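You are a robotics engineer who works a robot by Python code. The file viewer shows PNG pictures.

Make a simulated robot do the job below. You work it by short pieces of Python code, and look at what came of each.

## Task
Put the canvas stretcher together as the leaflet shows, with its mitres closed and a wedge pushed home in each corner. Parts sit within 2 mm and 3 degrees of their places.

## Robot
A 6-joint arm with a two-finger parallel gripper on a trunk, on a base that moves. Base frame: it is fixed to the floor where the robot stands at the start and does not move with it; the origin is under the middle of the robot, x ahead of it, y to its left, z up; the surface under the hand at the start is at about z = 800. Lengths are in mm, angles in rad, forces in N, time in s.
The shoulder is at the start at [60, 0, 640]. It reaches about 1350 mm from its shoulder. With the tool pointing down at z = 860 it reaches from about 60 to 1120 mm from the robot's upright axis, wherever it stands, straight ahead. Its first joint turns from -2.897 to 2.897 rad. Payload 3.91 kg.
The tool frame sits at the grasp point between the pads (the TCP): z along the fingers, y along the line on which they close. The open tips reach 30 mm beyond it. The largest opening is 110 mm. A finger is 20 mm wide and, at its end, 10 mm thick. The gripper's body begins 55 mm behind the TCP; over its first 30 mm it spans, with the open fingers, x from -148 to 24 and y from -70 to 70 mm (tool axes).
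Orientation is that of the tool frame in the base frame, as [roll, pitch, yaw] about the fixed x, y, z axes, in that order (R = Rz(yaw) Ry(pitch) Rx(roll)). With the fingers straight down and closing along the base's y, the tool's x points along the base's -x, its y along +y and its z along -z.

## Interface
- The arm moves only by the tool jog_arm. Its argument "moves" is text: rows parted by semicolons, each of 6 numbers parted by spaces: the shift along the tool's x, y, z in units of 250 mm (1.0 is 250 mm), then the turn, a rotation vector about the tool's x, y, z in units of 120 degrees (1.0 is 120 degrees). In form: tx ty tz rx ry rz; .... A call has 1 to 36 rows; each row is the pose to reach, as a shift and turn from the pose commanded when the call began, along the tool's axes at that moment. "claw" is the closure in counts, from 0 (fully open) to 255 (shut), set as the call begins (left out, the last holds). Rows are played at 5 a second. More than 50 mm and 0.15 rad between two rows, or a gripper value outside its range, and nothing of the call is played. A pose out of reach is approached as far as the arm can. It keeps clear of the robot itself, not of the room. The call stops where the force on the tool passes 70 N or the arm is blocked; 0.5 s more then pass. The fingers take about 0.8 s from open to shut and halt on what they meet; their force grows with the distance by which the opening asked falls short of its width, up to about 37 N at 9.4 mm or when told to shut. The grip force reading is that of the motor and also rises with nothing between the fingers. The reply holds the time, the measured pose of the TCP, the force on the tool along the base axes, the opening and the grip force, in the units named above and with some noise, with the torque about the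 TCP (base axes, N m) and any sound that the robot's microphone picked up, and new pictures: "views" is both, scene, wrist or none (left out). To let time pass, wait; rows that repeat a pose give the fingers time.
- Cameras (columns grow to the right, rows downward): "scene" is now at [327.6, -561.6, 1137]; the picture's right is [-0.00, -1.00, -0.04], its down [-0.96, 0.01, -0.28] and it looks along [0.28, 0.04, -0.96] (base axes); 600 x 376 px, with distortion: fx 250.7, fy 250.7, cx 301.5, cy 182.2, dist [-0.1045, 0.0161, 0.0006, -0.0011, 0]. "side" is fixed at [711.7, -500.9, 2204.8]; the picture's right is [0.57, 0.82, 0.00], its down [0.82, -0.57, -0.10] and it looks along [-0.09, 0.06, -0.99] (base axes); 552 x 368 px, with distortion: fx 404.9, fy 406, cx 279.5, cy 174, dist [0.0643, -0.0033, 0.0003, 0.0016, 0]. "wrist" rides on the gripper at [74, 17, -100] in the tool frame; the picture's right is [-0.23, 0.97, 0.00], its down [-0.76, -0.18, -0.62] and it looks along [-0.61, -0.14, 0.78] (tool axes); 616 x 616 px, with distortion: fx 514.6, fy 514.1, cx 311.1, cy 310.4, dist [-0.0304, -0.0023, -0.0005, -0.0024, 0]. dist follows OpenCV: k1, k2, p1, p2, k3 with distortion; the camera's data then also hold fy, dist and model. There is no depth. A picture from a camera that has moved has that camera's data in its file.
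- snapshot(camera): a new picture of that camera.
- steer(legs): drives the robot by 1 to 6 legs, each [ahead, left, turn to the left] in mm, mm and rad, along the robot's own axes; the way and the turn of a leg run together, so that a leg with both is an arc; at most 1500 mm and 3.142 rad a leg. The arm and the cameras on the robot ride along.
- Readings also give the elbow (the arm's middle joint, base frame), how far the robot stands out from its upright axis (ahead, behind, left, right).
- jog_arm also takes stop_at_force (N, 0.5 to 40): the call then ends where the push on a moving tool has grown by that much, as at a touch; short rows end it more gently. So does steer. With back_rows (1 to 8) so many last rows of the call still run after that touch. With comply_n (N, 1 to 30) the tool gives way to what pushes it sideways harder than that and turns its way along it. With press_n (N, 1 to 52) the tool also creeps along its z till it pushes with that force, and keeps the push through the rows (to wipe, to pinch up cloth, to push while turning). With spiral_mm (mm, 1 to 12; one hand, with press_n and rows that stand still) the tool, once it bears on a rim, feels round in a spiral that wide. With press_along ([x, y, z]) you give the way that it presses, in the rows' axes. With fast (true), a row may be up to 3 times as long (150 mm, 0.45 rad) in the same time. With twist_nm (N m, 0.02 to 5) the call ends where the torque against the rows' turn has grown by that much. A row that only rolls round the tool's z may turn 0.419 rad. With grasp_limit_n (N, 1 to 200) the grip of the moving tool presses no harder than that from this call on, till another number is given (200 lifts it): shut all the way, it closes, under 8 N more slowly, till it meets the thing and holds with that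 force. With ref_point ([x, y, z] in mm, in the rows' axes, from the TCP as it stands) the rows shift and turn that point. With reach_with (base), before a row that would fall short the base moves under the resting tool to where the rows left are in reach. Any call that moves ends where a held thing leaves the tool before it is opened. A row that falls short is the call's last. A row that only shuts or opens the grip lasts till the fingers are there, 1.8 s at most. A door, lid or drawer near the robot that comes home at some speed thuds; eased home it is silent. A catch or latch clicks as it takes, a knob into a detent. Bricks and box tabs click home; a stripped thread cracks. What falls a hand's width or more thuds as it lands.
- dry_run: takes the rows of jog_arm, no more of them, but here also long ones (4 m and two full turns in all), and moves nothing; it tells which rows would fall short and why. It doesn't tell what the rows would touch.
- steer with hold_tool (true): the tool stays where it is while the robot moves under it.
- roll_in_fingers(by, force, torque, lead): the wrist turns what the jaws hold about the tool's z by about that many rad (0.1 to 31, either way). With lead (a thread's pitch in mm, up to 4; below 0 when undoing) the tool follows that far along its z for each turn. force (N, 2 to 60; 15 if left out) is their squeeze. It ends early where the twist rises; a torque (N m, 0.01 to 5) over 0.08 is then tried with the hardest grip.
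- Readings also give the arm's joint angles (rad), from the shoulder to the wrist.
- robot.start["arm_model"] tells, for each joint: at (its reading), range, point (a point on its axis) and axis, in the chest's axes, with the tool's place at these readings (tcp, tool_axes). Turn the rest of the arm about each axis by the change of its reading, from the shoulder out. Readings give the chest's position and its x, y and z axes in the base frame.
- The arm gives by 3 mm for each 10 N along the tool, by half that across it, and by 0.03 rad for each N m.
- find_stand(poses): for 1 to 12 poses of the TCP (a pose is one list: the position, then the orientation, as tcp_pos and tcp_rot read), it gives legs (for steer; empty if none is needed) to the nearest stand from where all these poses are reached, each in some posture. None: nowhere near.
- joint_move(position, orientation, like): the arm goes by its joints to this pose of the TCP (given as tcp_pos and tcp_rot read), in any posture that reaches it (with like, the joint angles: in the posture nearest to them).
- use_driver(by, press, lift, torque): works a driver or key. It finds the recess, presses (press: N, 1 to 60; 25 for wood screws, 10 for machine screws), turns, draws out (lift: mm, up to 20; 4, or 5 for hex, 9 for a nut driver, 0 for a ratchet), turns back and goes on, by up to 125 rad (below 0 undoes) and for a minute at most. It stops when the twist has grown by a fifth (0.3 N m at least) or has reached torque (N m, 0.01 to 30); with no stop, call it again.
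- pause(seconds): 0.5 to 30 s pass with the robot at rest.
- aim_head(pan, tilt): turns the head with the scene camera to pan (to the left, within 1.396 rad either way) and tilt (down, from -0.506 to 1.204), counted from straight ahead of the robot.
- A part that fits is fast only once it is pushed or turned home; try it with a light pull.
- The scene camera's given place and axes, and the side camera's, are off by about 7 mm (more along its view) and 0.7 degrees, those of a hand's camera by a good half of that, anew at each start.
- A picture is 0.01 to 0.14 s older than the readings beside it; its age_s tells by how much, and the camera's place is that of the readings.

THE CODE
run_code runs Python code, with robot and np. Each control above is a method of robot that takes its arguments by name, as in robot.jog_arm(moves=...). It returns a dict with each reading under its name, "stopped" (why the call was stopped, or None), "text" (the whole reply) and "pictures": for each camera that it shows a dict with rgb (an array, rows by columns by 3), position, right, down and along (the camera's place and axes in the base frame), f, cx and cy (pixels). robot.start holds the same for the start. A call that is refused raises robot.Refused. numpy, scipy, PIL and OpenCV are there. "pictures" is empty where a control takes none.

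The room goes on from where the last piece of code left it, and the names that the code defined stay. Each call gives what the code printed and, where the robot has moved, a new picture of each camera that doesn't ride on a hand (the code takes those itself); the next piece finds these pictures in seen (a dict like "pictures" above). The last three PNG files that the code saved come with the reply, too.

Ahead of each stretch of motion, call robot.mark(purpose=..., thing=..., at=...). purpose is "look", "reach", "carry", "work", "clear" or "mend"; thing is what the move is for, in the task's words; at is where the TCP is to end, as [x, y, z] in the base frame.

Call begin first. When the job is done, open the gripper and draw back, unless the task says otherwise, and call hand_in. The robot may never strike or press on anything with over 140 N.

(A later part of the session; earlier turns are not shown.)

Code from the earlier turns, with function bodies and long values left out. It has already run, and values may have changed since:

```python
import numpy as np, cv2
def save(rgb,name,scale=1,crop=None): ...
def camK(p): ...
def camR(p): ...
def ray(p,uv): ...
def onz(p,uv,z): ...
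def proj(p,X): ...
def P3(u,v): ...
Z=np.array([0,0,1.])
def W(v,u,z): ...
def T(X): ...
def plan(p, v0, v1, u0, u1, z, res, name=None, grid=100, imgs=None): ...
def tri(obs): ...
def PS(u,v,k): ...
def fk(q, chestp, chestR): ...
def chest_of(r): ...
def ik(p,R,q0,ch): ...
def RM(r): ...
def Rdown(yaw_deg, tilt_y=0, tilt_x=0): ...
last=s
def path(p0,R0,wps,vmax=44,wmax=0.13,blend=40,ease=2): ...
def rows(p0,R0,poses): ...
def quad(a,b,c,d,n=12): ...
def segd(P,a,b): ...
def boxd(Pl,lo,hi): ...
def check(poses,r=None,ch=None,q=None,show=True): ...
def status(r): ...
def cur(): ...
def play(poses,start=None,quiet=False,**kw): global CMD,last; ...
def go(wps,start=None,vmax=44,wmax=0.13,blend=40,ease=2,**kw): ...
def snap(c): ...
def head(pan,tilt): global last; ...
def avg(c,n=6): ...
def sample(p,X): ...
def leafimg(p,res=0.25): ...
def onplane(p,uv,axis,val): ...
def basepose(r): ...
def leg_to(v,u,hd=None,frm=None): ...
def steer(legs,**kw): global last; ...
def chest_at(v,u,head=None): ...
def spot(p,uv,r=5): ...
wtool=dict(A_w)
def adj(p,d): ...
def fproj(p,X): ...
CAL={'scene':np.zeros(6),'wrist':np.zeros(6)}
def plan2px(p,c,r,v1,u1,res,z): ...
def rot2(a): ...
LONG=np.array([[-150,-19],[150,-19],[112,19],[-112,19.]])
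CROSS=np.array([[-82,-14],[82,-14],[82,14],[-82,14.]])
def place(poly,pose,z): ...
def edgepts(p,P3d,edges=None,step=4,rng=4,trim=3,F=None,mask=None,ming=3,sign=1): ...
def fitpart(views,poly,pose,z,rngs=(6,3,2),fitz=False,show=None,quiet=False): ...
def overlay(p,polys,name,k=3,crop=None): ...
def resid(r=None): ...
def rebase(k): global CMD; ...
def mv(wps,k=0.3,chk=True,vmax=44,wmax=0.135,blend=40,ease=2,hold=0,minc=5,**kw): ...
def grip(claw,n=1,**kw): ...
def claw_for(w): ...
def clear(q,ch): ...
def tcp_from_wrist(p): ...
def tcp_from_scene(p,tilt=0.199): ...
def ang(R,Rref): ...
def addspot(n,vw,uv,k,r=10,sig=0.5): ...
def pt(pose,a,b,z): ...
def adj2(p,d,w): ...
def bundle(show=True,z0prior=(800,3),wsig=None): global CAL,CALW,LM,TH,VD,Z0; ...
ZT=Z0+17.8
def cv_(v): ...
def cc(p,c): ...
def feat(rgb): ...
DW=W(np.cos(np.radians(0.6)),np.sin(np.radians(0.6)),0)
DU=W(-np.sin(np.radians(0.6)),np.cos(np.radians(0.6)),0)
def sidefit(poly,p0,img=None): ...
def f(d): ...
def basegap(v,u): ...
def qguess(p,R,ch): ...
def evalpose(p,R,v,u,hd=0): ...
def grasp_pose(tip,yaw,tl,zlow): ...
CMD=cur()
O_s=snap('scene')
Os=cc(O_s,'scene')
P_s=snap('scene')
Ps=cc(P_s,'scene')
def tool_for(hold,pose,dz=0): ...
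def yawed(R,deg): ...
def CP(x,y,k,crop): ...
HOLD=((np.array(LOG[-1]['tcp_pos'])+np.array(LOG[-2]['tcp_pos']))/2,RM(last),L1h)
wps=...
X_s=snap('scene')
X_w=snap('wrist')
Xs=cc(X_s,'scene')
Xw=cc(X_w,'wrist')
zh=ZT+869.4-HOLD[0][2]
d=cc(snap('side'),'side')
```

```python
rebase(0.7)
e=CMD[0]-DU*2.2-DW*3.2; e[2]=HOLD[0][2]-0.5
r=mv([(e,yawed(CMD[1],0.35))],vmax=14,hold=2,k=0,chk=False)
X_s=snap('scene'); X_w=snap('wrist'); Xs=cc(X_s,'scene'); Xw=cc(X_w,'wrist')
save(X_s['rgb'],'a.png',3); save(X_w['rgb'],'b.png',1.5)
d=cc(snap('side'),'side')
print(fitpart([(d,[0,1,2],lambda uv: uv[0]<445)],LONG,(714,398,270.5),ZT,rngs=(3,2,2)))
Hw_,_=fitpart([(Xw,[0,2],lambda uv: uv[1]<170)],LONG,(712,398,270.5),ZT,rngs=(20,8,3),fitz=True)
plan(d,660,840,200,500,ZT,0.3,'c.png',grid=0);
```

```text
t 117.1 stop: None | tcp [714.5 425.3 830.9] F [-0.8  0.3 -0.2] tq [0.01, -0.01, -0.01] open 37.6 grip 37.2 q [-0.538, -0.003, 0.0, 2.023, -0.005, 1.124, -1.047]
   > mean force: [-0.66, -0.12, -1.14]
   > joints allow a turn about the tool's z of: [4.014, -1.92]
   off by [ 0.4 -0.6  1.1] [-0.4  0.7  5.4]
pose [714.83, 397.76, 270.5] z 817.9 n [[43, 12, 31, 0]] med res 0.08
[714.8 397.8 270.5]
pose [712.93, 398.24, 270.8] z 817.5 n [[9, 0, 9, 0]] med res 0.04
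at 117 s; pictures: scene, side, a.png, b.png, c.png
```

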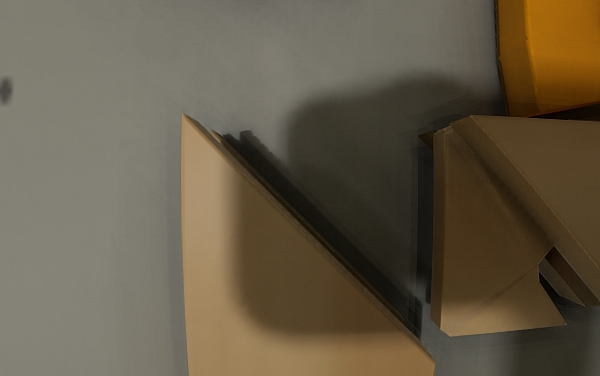

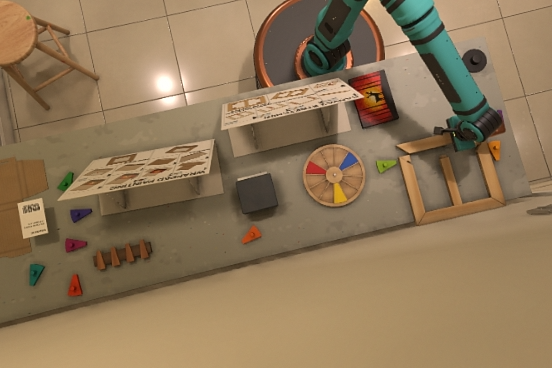

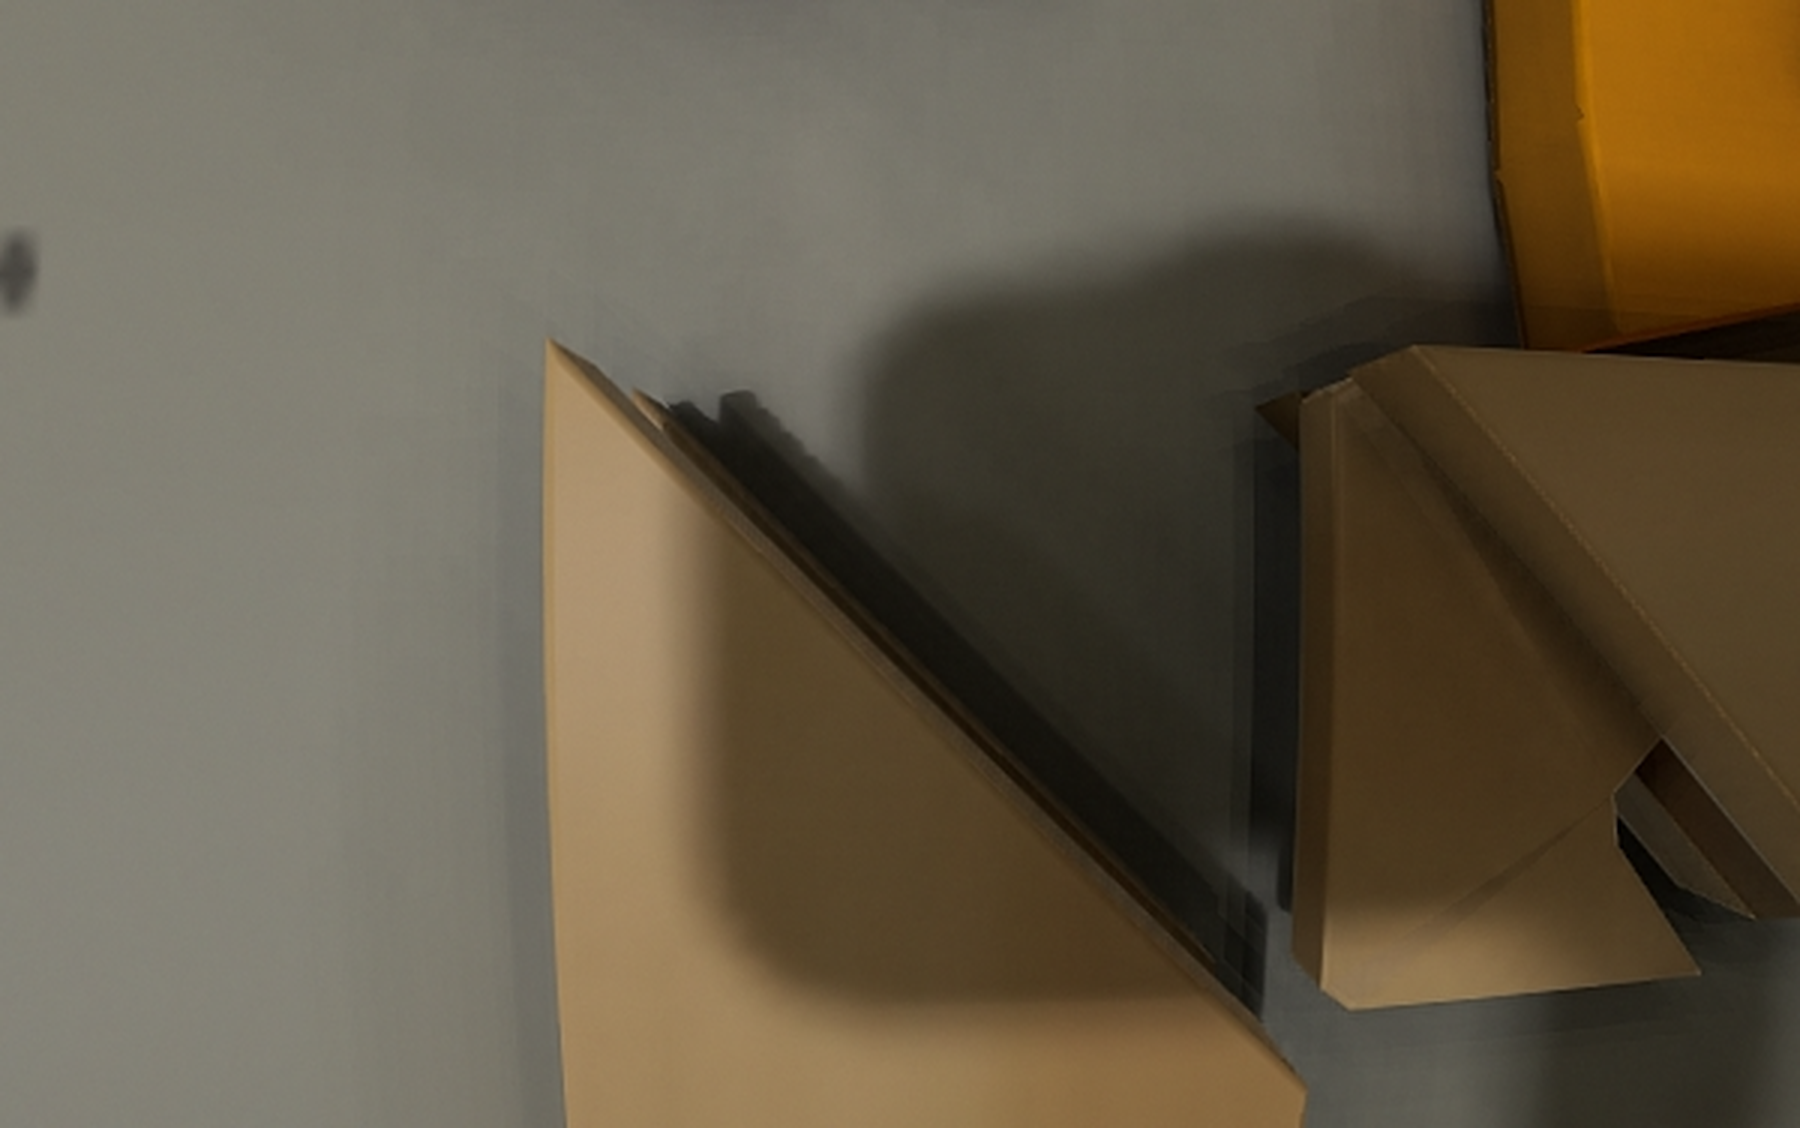

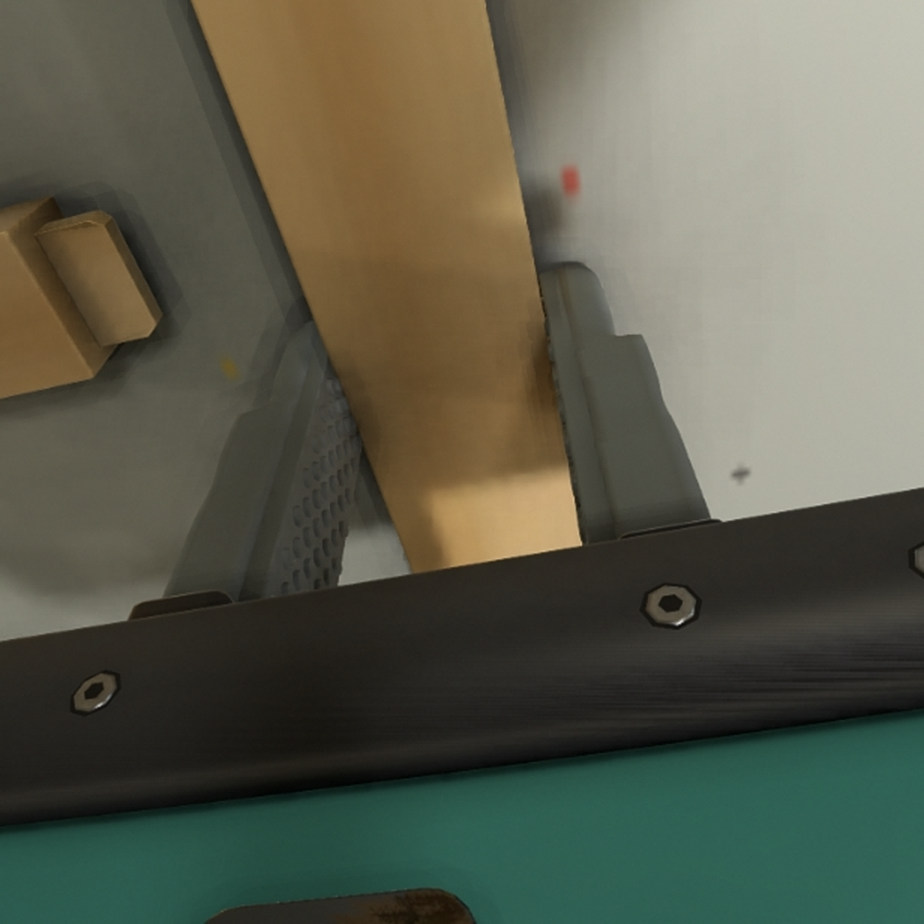

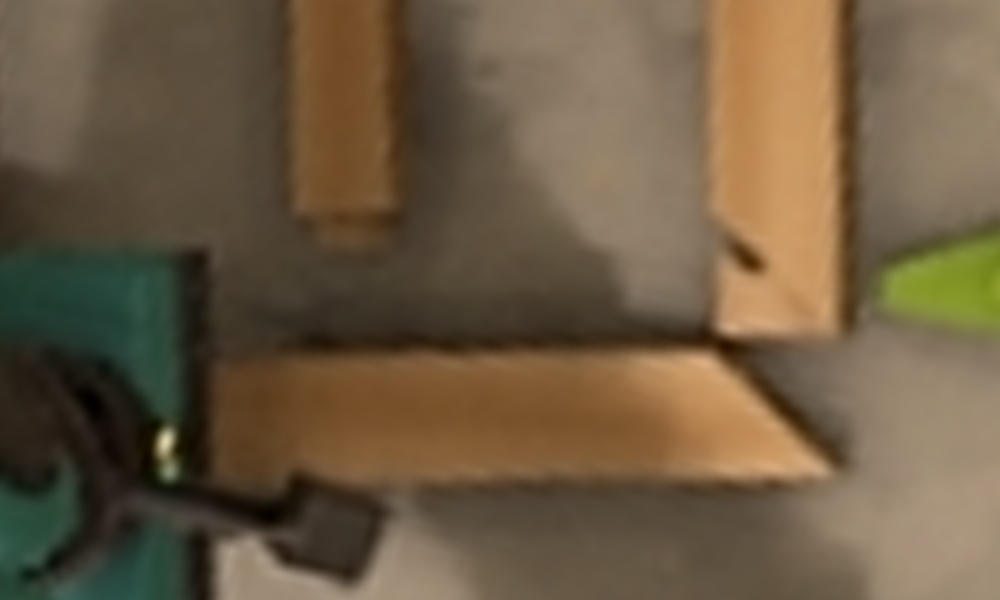

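```python
for z in (ZT,ZT+0.5,ZT+1): print(z,T(onz(Xs,[PS(549,338,3),PS(1307,1085,3)],z)).ravel())
print(T(onz(Xs,[PS(1415,346,3)],ZT)),T(onz(Xs,[PS(1352,1010,3),PS(1700,973,3)],Z0+11.8)))
a=CMD[0]-Z*1.3+DW*0.5; e=a+DW*35
robot.mark(purpose='work',thing='second long bar',at=(e+DW*7).tolist())
r=mv([(a,CMD[1])],vmax=1.5,ease=1,hold=1,k=0,chk=False)
r=mv([(e,CMD[1])],vmax=4,ease=1,stop_at_force=10,k=0,chk=False)
X_s=snap('scene'); X_w=snap('wrist'); Xs=cc(X_s,'scene'); Xw=cc(X_w,'wrist')
save(X_s['rgb'],'a.png',2); save(X_w['rgb'],'b.png',1.5)
d=cc(snap('side'),'side'); plan(d,680,1000,200,600,ZT,0.4,'c.png',grid=0);
```

```text
817.8968095049034 [693.1 546.8 817.9 731.6 509.3 817.9]
818.3968095049034 [693.3 546.7 818.4 731.3 509.6 818.4]
818.8968095049034 [693.6 546.5 818.9 731.  510.  818.9]
[[735.8 547.2 817.9]] [[737.7 509.3 811.9]
 [762.5 509.8 811.9]]
t 117.7 stop: None | tcp [715.8 424.4 830.9] F [-0.1  0.5  2.2] tq [0.27, -0.0, 0.02] open 37.6 grip 36.9 q [-0.536, -0.003, 0.0, 2.023, -0.003, 1.121, -1.051]
   > joints allow a turn about the tool's z of: [4.014, -1.92]
   off by [ 1.2 -1.5  2.4] [1.6 0.7 5.4]
t 120.2 stop: None | tcp [749.6 425.  830.6] F [-2.3 -0.3  5.1] tq [-0.23, 0.03, -0.12] open 37.6 grip 37.4 q [-0.508, 0.045, 0.0, 1.967, -0.007, 1.129, -1.077]
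   > joints allow a turn about the tool's z of: [4.014, -1.92]
   off by [ 0.  -1.3  2.1] [-2.4  0.6  3.4]
at 120 s; pictures: scene, side, a.png, b.png, c.png
```

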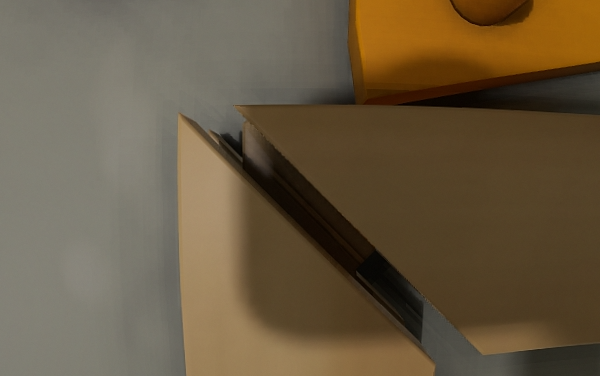

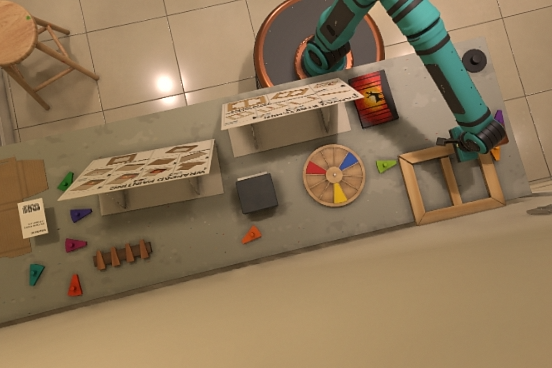

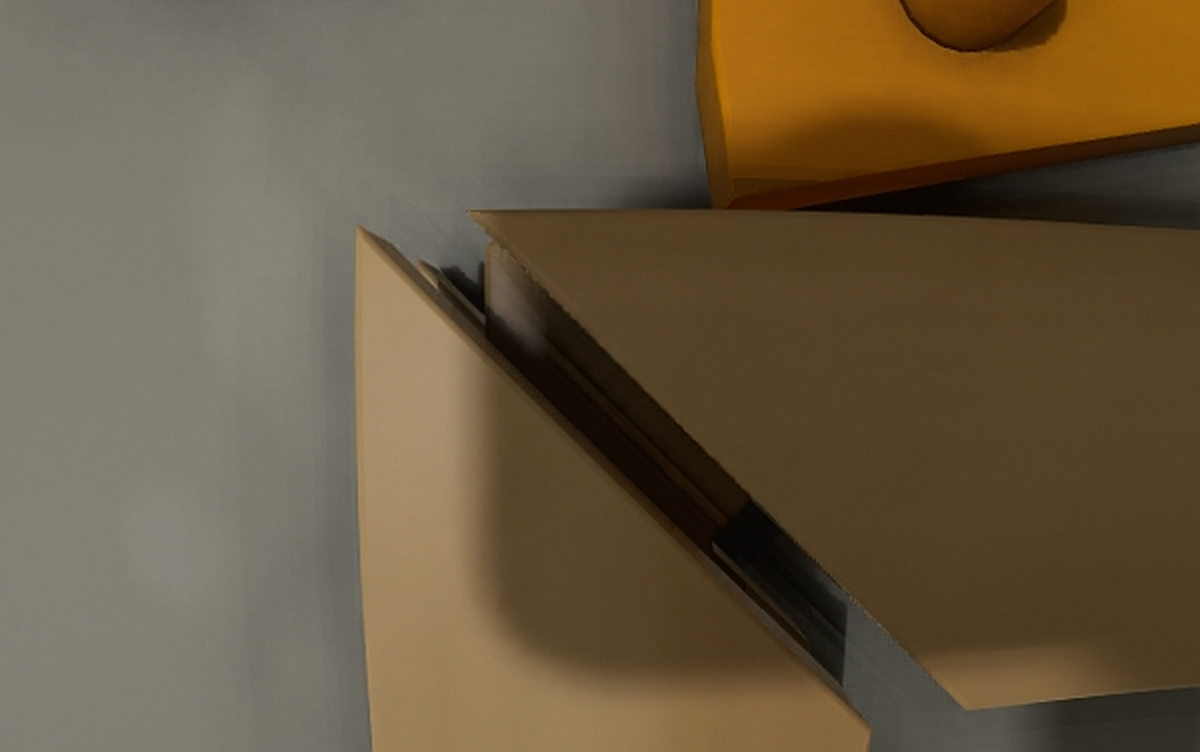

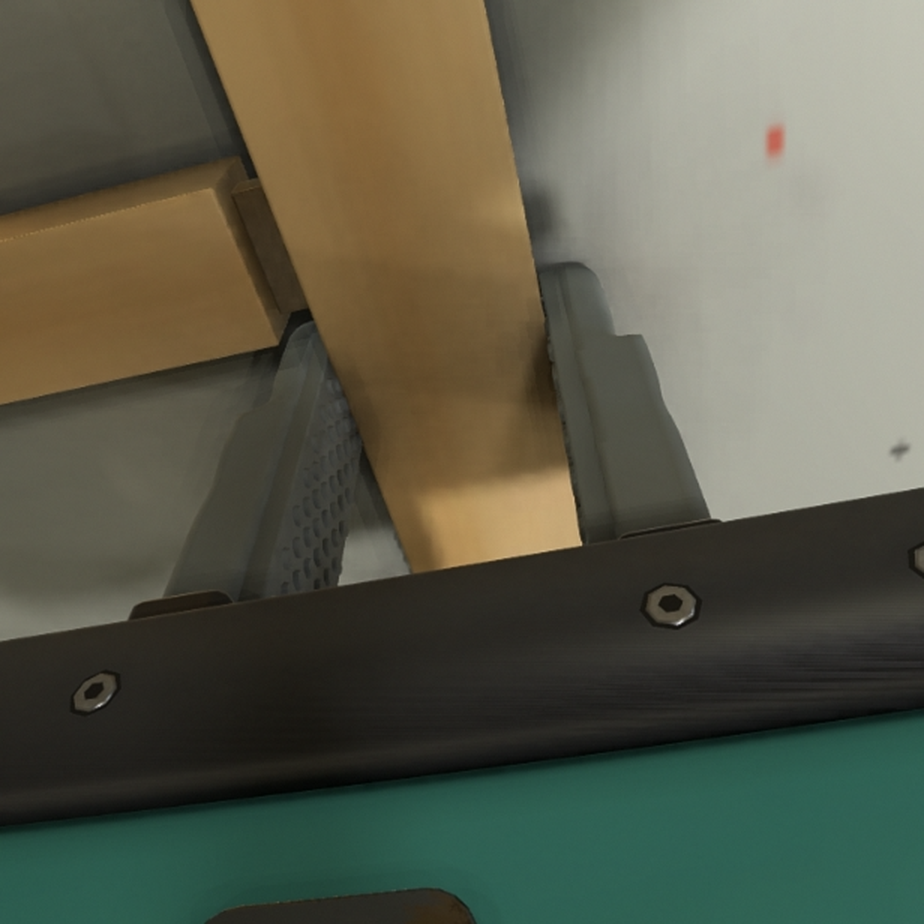

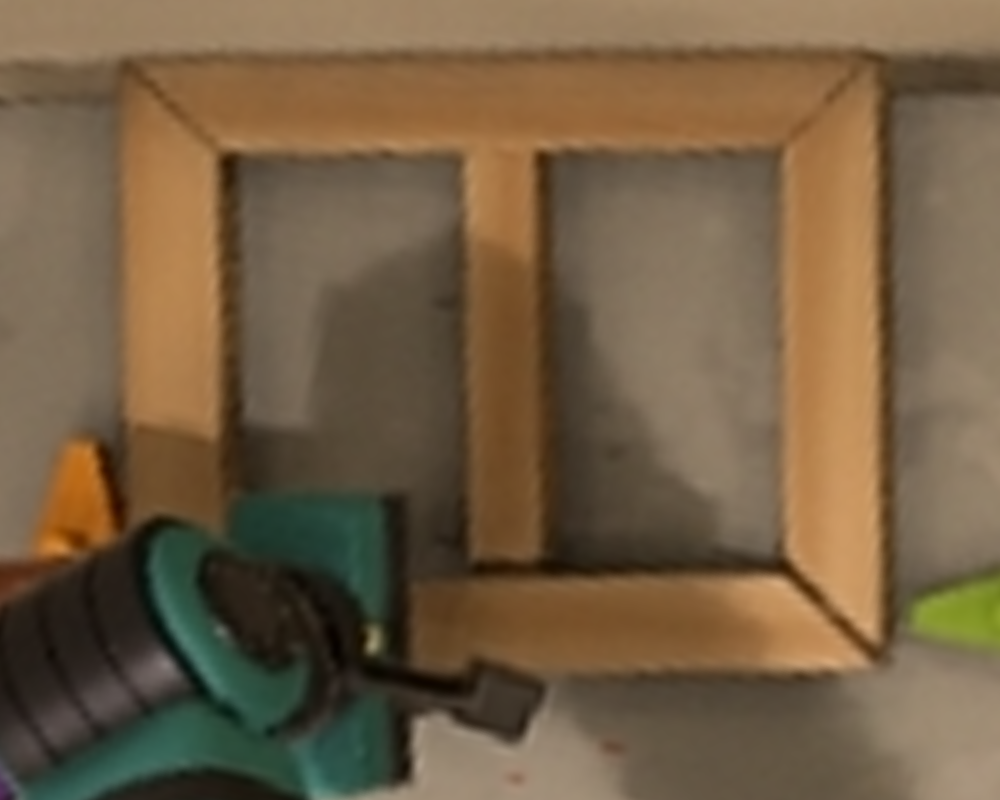

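```python
e=CMD[0]+DW*10.5+Z*0.5
r=mv([(e,CMD[1])],vmax=2.5,ease=1,stop_at_force=30,hold=2,k=0,chk=False)
X_s=snap('scene'); X_w=snap('wrist'); Xs=cc(X_s,'scene'); Xw=cc(X_w,'wrist')
save(X_s['rgb'],'a.png',2); save(X_w['rgb'],'b.png',1.5)
d=cc(snap('side'),'side'); plan(d,680,1000,200,600,ZT,0.4,'c.png',grid=0);
```

```text
t 121.9 stop: None | tcp [757.4 423.8 831.5] F [-11.3   0.6   2.4] tq [-0.09, 0.12, -0.13] open 37.6 grip 37.0 q [-0.499, 0.061, 0.0, 1.951, -0.003, 1.138, -1.082]
   > mean force: [-10.71, 4.86, 2.2]
   > joints allow a turn about the tool's z of: [4.014, -1.92]
   off by [-2.7 -2.6  2.5] [-0.5  5.7 -0.6]
at 122 s; pictures: scene, side, a.png, b.png, c.png
```

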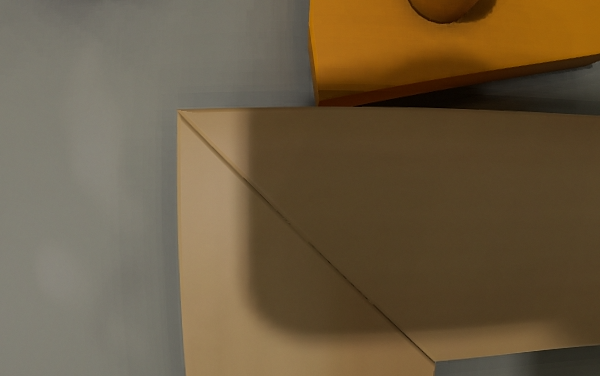

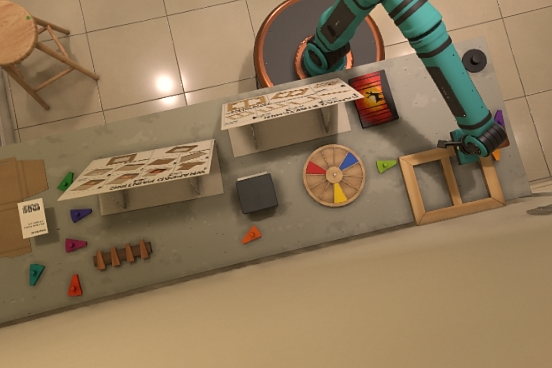

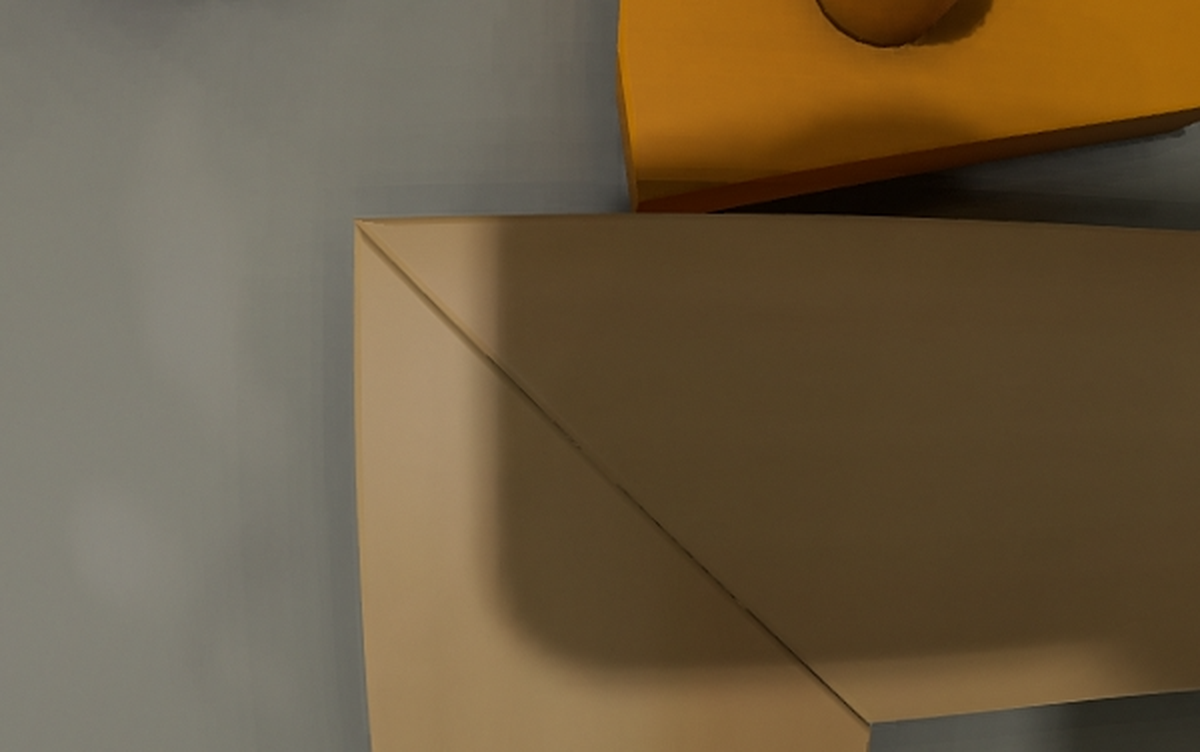

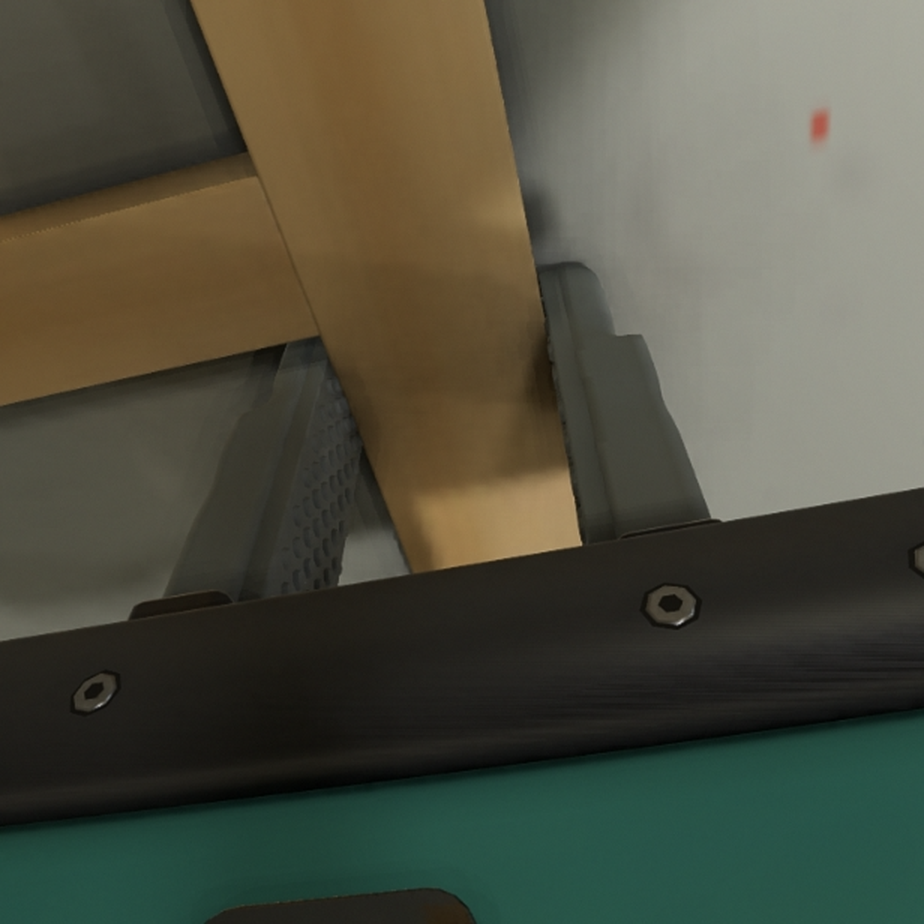

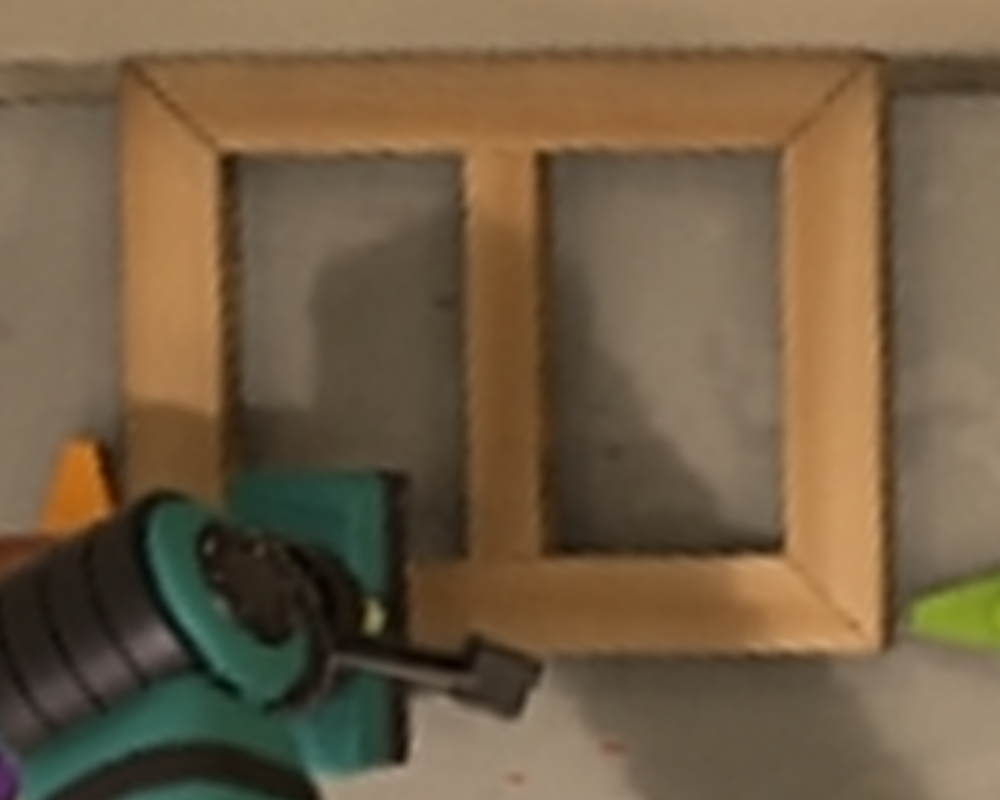

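```python
X,e=tri([(Os,PS(686,428,3)),(Ps,PS(385,90,2))]); print('w1 wide far',T(X),e)
X,e=tri([(Os,PS(676,504,3)),(Ps,PS(363,156,2))]); print('w1 wide near',T(X),e)
X,e=tri([(Os,PS(727,545,3)),(Ps,PS(417,200,2))]); print('rail',T(X),e)
save(P_s['rgb'],'a.png',8,(170,0,330,120)); save(O_s['rgb'],'b.png',7,(215,25,315,195))
```

```text
w1 wide far [ 882.5 -676.3  815.9] [0.2 0.3]
w1 wide near [ 882.3 -651.6  815.5] [0.2 0.3]
rail [ 868.3 -641.8  810.2] [0.3 0.6]
at 122 s; pictures: a.png, b.png
```

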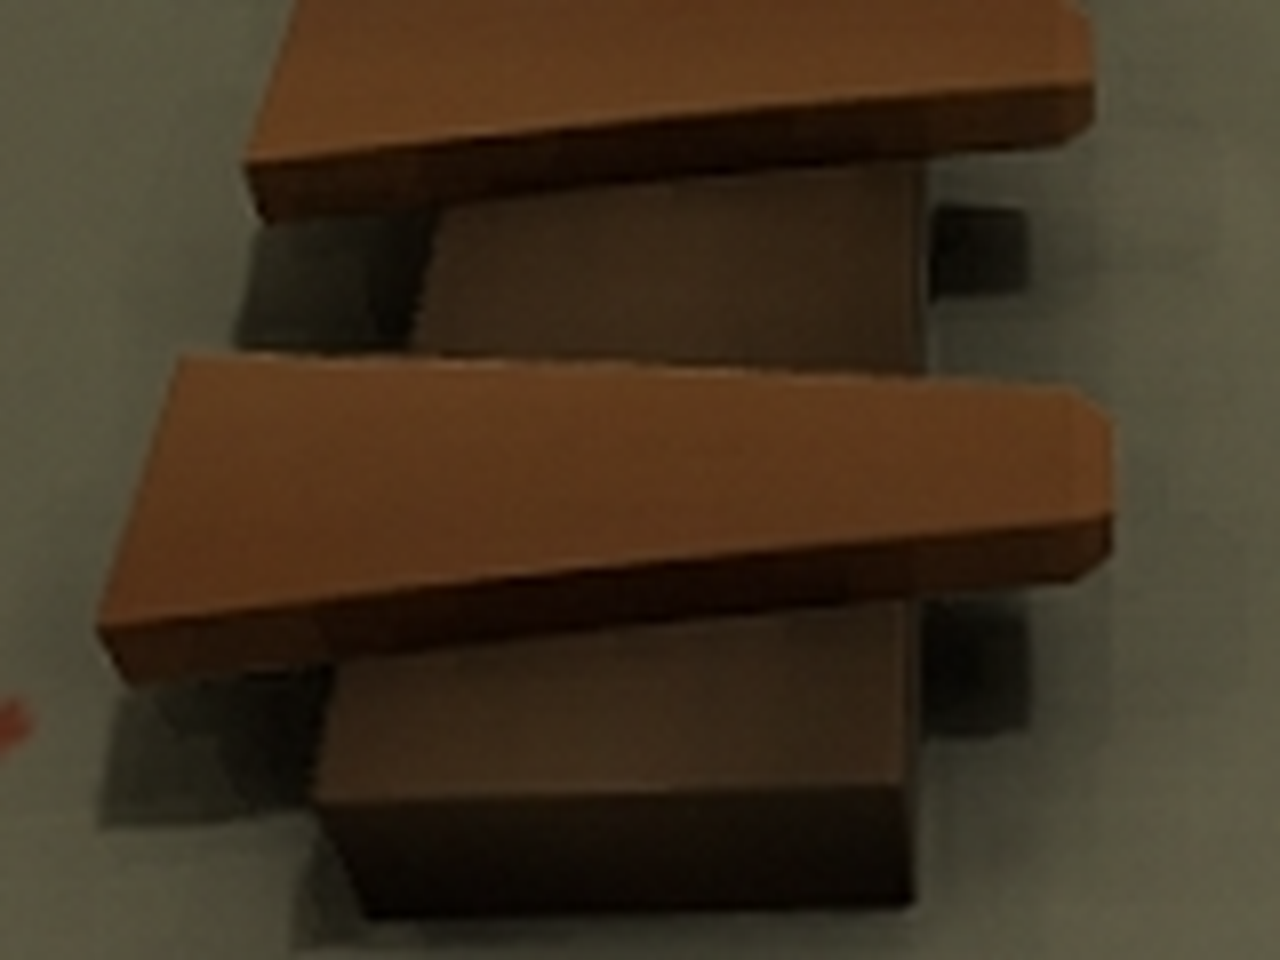

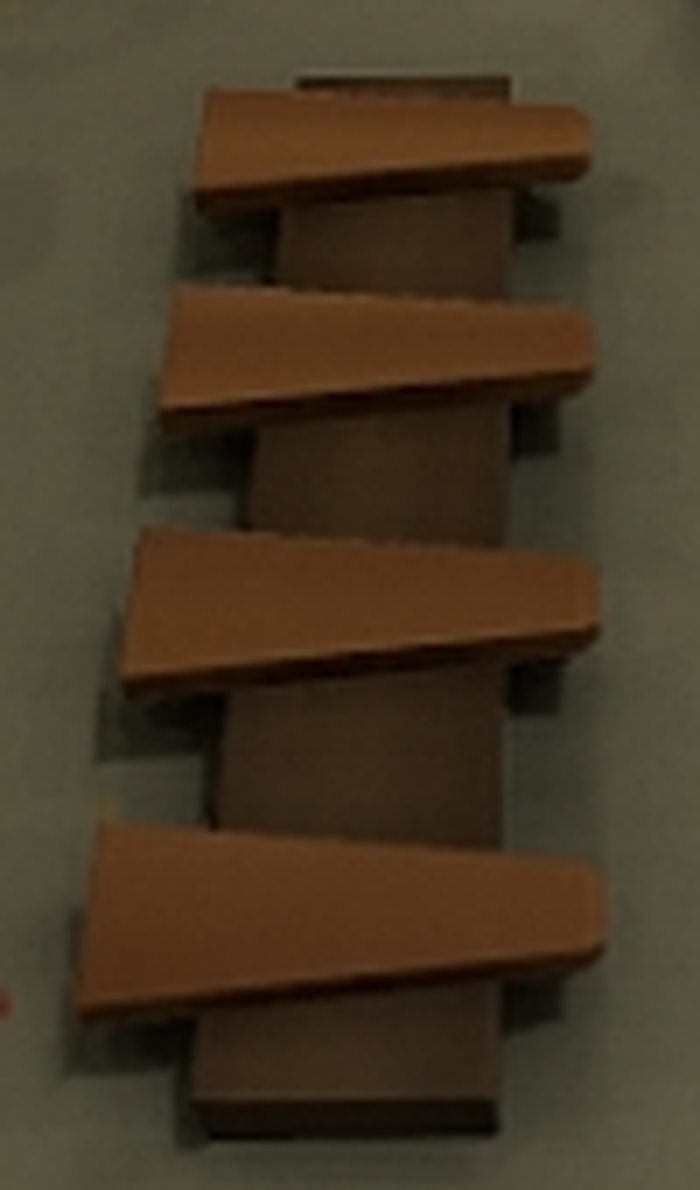

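```python
c0=(170,0); ZWT=Z0+15.7
print(T(onz(Ps,[CP(181,353,8,c0),CP(1075,385,8,c0),CP(1112,425,8,c0),CP(1112,512,8,c0),CP(97,625,8,c0)],ZWT)))
print('bottom',T(onz(Ps,[CP(135,685,8,c0)],Z0+10)),'rail',T(onz(Ps,[CP(312,800,8,c0),CP(905,785,8,c0)],Z0+10)))
c1=(215,25)
WQ=[]
for a,b,c_,d_ in (((100,822),(75,1003),(603,880),(603,935)),((140,523),(120,680),(598,575),(598,622)),((176,284),(158,408),(595,325),(595,362)),((207,88),(192,190),(590,120),(590,152))):
    q=T(onz(Os,[CP(*x,7,c1) for x in (a,b,c_,d_)],ZWT)); wide=q[:2].mean(0); tip=q[2:].mean(0); dd=tip-wide
    WQ.append((wide[0],wide[1],np.degrees(np.arctan2(dd[1],dd[0]))%360)); print(wide,tip,np.linalg.norm(dd),np.linalg.norm(q[0]-q[1]),WQ[-1][2])
# frame after the shift: centre
FC=np.array([856.7-70,396.0]); 
def corner_tcp(sv,su,back):
    ic=FC+rot2(0.58)@np.array([sv*82,su*112]); yaw=0.58+np.degrees(np.arctan2(su,sv)); d=rot2(yaw)@np.array([1,0]); t=ic-d*back
    return W(t[0],t[1],832),Rdown(yaw)
picks=[(W(w[0]-3,w[1],841),Rdown(w[2])) for w in WQ]
ins=[corner_tcp(sv,su,b) for sv,su,b in ((-1,-1,37),(1,-1,37),(1,1,37),(-1,1,37))]
def worst(c): 
    k=min(c,key=lambda k:c[k][0] if k!='wall' else 999); return '%d %s/%s'%(c[k][0],k,c[k][1])
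for v,u in ((90,-500),(90,-400),(90,-300),(140,-230),(170,-200),(200,-160),(170,-120),(200,-100),(170,-50),(230,-700),(170,-650)):
    out=[]
    for p,R in picks+ins:
        e,q,c=evalpose(p,R,v,u); out.append(('X ' if e>2 else '')+worst(c))
    print(v,u,'leg %.0f'%basegap(v,u),out)
```

```text
[[ 882.7 -677.4  815.8]
 [ 822.3 -672.4  815.8]
 [ 820.  -668.4  815.8]
 [ 820.  -660.1  815.8]
 [ 882.  -651.2  815.8]]
bottom [[ 882.  -652.   810.1]] rail [[ 868.4 -641.9  810.1]
 [ 832.4 -642.7  810.1]]
[ 882.  -664.   815.8] [ 820.2 -664.9  815.8] 61.89164154984919 25.314060189025476 180.88035798975898
[ 883.4 -712.1  815.8] [ 821.4 -712.5  815.8] 62.036353356486934 26.9822558236953 180.3883089307895
[ 884.8 -760.5  815.8] [ 822.4 -760.7  815.8] 62.43369545017924 26.099319427300074 180.19313239097755
[ 886.1 -808.3  815.8] [ 823.8 -808.6  815.8] 62.3144804546498 26.025570042019083 180.23798294484868
90 -500 leg 39 ['11 leaf2/fore', '11 leaf2/fore', '11 leaf2/fore', '10 leaf2/fore', '-42 leaf1/fore', '-56 leaf1/upper', 'X -57 edge/upper', 'X -57 leaf1/upper']
90 -400 leg 35 ['9 leaf2/fore', '8 leaf2/fore', '7 leaf2/fore', '4 leaf2/fore', 'X -19 leaf1/fore', '-40 leaf1/fore', 'X -55 edge/upper', '-13 leaf1/fore']
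90 -300 leg 49 ['4 leaf2/fore', '2 leaf2/fore', '-1 leaf2/fore', '-7 leaf2/fore', 'X 12 leaf1/fore', '-1 leaf1/fore', '-34 leaf1/upper', '47 leaf1/fore']
140 -230 leg 30 ['10 leaf2/fore', '7 leaf2/fore', '2 leaf2/fore', '-4 leaf2/fore', 'X 20 leaf1/fore', '31 leaf1/fore', '15 leaf1/fore', '60 edge/upper']
170 -200 leg 22 ['13 leaf2/fore', '10 leaf2/fore', '6 leaf2/fore', '-1 leaf2/fore', 'X 26 leaf1/fore', '40 edge/upper', '13 edge/upper', '45 edge/upper']
200 -160 leg 26 ['11 edge/upper', '5 edge/upper', '-3 edge/upper', '-11 edge/upper', 'X 33 leaf1/fore', '24 edge/upper', '2 edge/upper', '28 edge/upper']
170 -120 leg 76 ['6 leaf2/fore', '0 leaf2/fore', '-8 leaf2/fore', '-20 leaf2/fore', 'X 41 leaf1/fore', '49 edge/upper', '27 edge/upper', '56 edge/upper']
200 -100 leg 71 ['3 edge/upper', '-4 edge/upper', '-12 edge/upper', '-22 edge/upper', 'X 44 leaf1/fore', '31 edge/upper', '10 edge/upper', '35 edge/upper']
170 -50 leg 129 ['-4 leaf2/fore', '-14 leaf2/fore', '-28 leaf2/fore', '-41 leaf2/fore', '58 leaf1/fore', '57 edge/upper', '37 edge/upper', '64 edge/upper']
230 -700 leg 18 ['X 23 leaf2/fore', 'X 25 leaf2/fore', 'X 26 edge/upper', '24 edge/upper', 'X -55 edge/upper', 'X -56 edge/upper', 'X -55 edge/upper', 'X -55 edge/upper']
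170 -650 leg 25 ['X 20 leaf2/fore', 'X 21 leaf2/fore', '23 leaf2/fore', '24 leaf2/fore', 'X -53 edge/upper', 'X -57 edge/upper', 'X -57 edge/upper', 'X -52 edge/upper']
at 122 s; pictures: none, as the robot has not moved
```

```python
robot.mark(purpose='clear',thing='second long bar',at=(CMD[0]+Z*45).tolist())
r=play([(CMD[0]-DW*2.0-DU*1.0+Z*1.5,CMD[1])]*3,start=CMD,claw=claw_for(54))
rebase(0.7)
gF=W(835,397.8,833.5); RF=Rdown(0.75)
robot.mark(purpose='reach',thing='canvas stretcher (cross bar)',at=gF.tolist())
r=mv([(CMD[0]+Z*42,CMD[1]),(W(800,408,885),Rdown(40)),(gF+Z*40,RF)],blend=20,wmax=0.14)
Y_s=snap('scene'); Ys=cc(Y_s,'scene'); save(Y_s['rgb'],'a.png',2.5)
CC=fitpart([(Ys,[0,2],None)],CROSS,(856.8,398.3,0.8),ZT,rngs=(8,3,2))
```

```text
t 122.9 stop: None | tcp [758.4 423.9 830. ] F [-0.1 -0.   0. ] tq [0.0, 0.0, -0.01] open 53.5 grip 0.1 q [-0.499, 0.058, 0.0, 1.955, -0.009, 1.131, -1.079]
   > mean force: [-1.81, 1.24, 1.94]
   > joints allow a turn about the tool's z of: [4.014, -1.92]
n 15 ikerr 0.0 dq 0.12 q [-0.4, 0.13, 0.0, 1.79, 0.0, 1.22, 0.39] {'leaf1': (94, 'upper', 14), 'leaf2': (524, 'upper', 11), 'box': (491, 'upper', 13), 'edge': (69, 'upper', 13), 'wall': (17, 'head', 14)} elbow [ 347.1  190.4 1221.5]
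t 126.2 stop: None | tcp [834.5 397.9 875. ] F [0.  0.4 0.2] tq [0.0, -0.01, 0.01] open 53.5 grip 0.1 q [-0.403, 0.122, 0.0, 1.791, 0.005, 1.22, 0.384]
   > joints allow a turn about the tool's z of: [2.618, -3.316]
   off by [-0.5  0.1  1.5] [ 8.6 -1.9  4.5]
pose [798.69, 397.53, 0.82] z 817.9 n [[4, 0, 4, 0]] med res 0.02
at 126 s; pictures: scene, side, a.png
```

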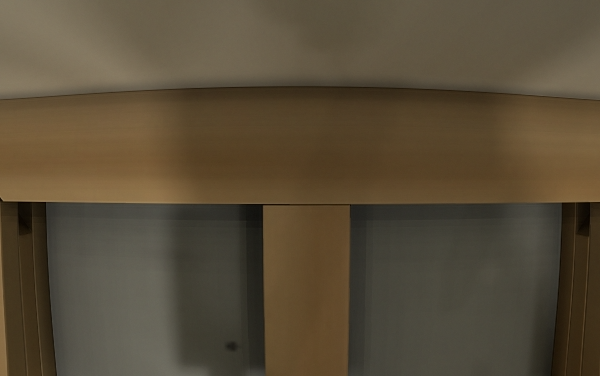

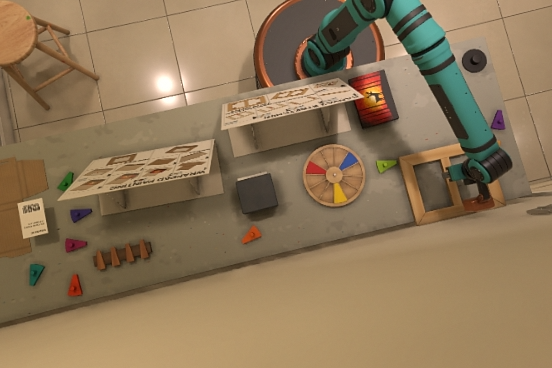

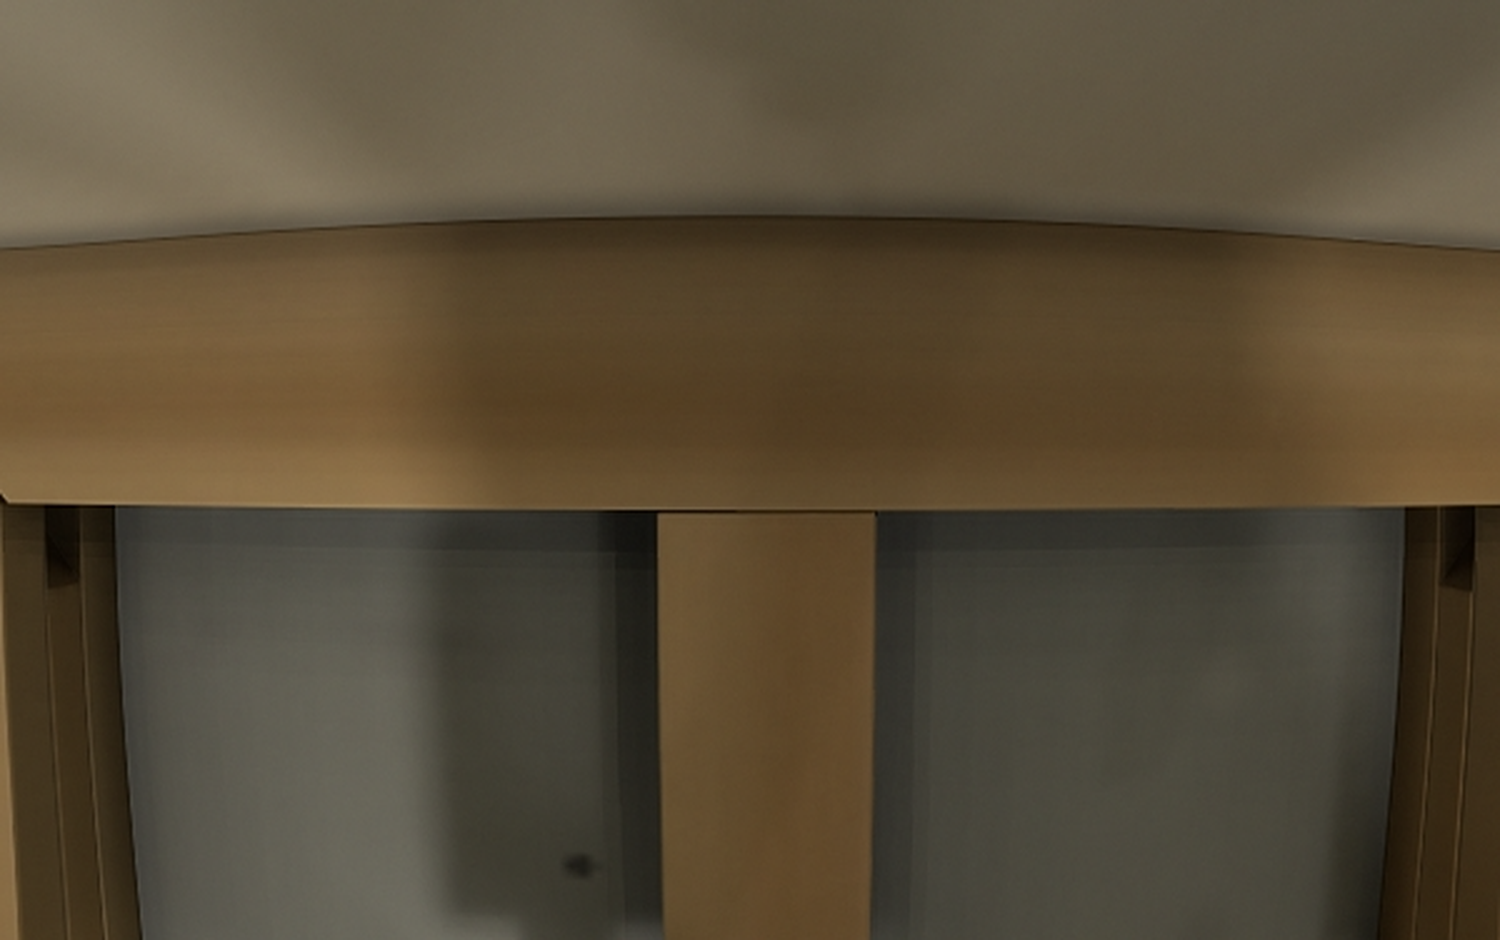

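```python
rebase(0.8)
gF=W(835,398.05,833.5); RF=Rdown(0.8)
r=mv([(gF,RF)],vmax=16,k=0,chk=False)
Y_w=snap('wrist'); Y_s=snap('scene')
# cross bar in the tool frame, from the wrist camera alone
wt=adj(wtool,CAL['wrist'])
def tool_xy(uv,zt): 
    d=ray(wt,uv); return wt['position']+d*((zt-wt['position'][2])/d[:,2])[:,None]
def fit_in_tool(img,poly,pose,zt,edges=None,mask=None,rngs=(14,5,2),fitz=False):
    # treat the tool frame as a virtual upright frame: head side = +v, TCP at the origin
    Rv=Rdown(0); p=dict(wt); p['rgb']=img['rgb']; p['position']=Rv@wt['position']
    for k in ('right','down','along'): p[k]=Rv@wt[k]
    return fitpart([(p,edges,mask)],poly,pose,-zt,rngs=rngs,fitz=fitz)
print(fit_in_tool(Y_w,CROSS,(22,0,0),last['tcp_pos'][2]-ZT,[0,2],lambda uv: uv[1]<350,fitz=True))
print(fitpart([(cc(Y_s,'scene'),[0,2],None)],CROSS,(856.8,398.3,0.8),ZT,rngs=(12,3,2)))
save(Y_w['rgb'],'a.png',1.2)
```

```text
t 127.5 stop: None | tcp [836.3 398.1 830.6] F [0.1 0.1 0.1] tq [-0.01, -0.01, -0.02] open 53.5 grip 0.0 q [-0.407, 0.148, 0.0, 1.84, -0.005, 1.154, 0.396]
   > joints allow a turn about the tool's z of: [2.618, -3.316]
   off by [ 1.3  0.1 -2.9] [-4.6  0.9 -1.3]
pose [-42.53, -0.03, 0.05] z -12.8 n [[23, 0, 23, 0]] med res 0.06
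(array([-42.5,  -0. ,   0.1]), np.float64(-12.801061664847667))
pose [828.31, 397.81, 0.89] z 817.9 n [[0, 0, 0, 0]] med res 0.00
[828.3 397.8   0.9]
at 127 s; pictures: scene, side, a.png
```

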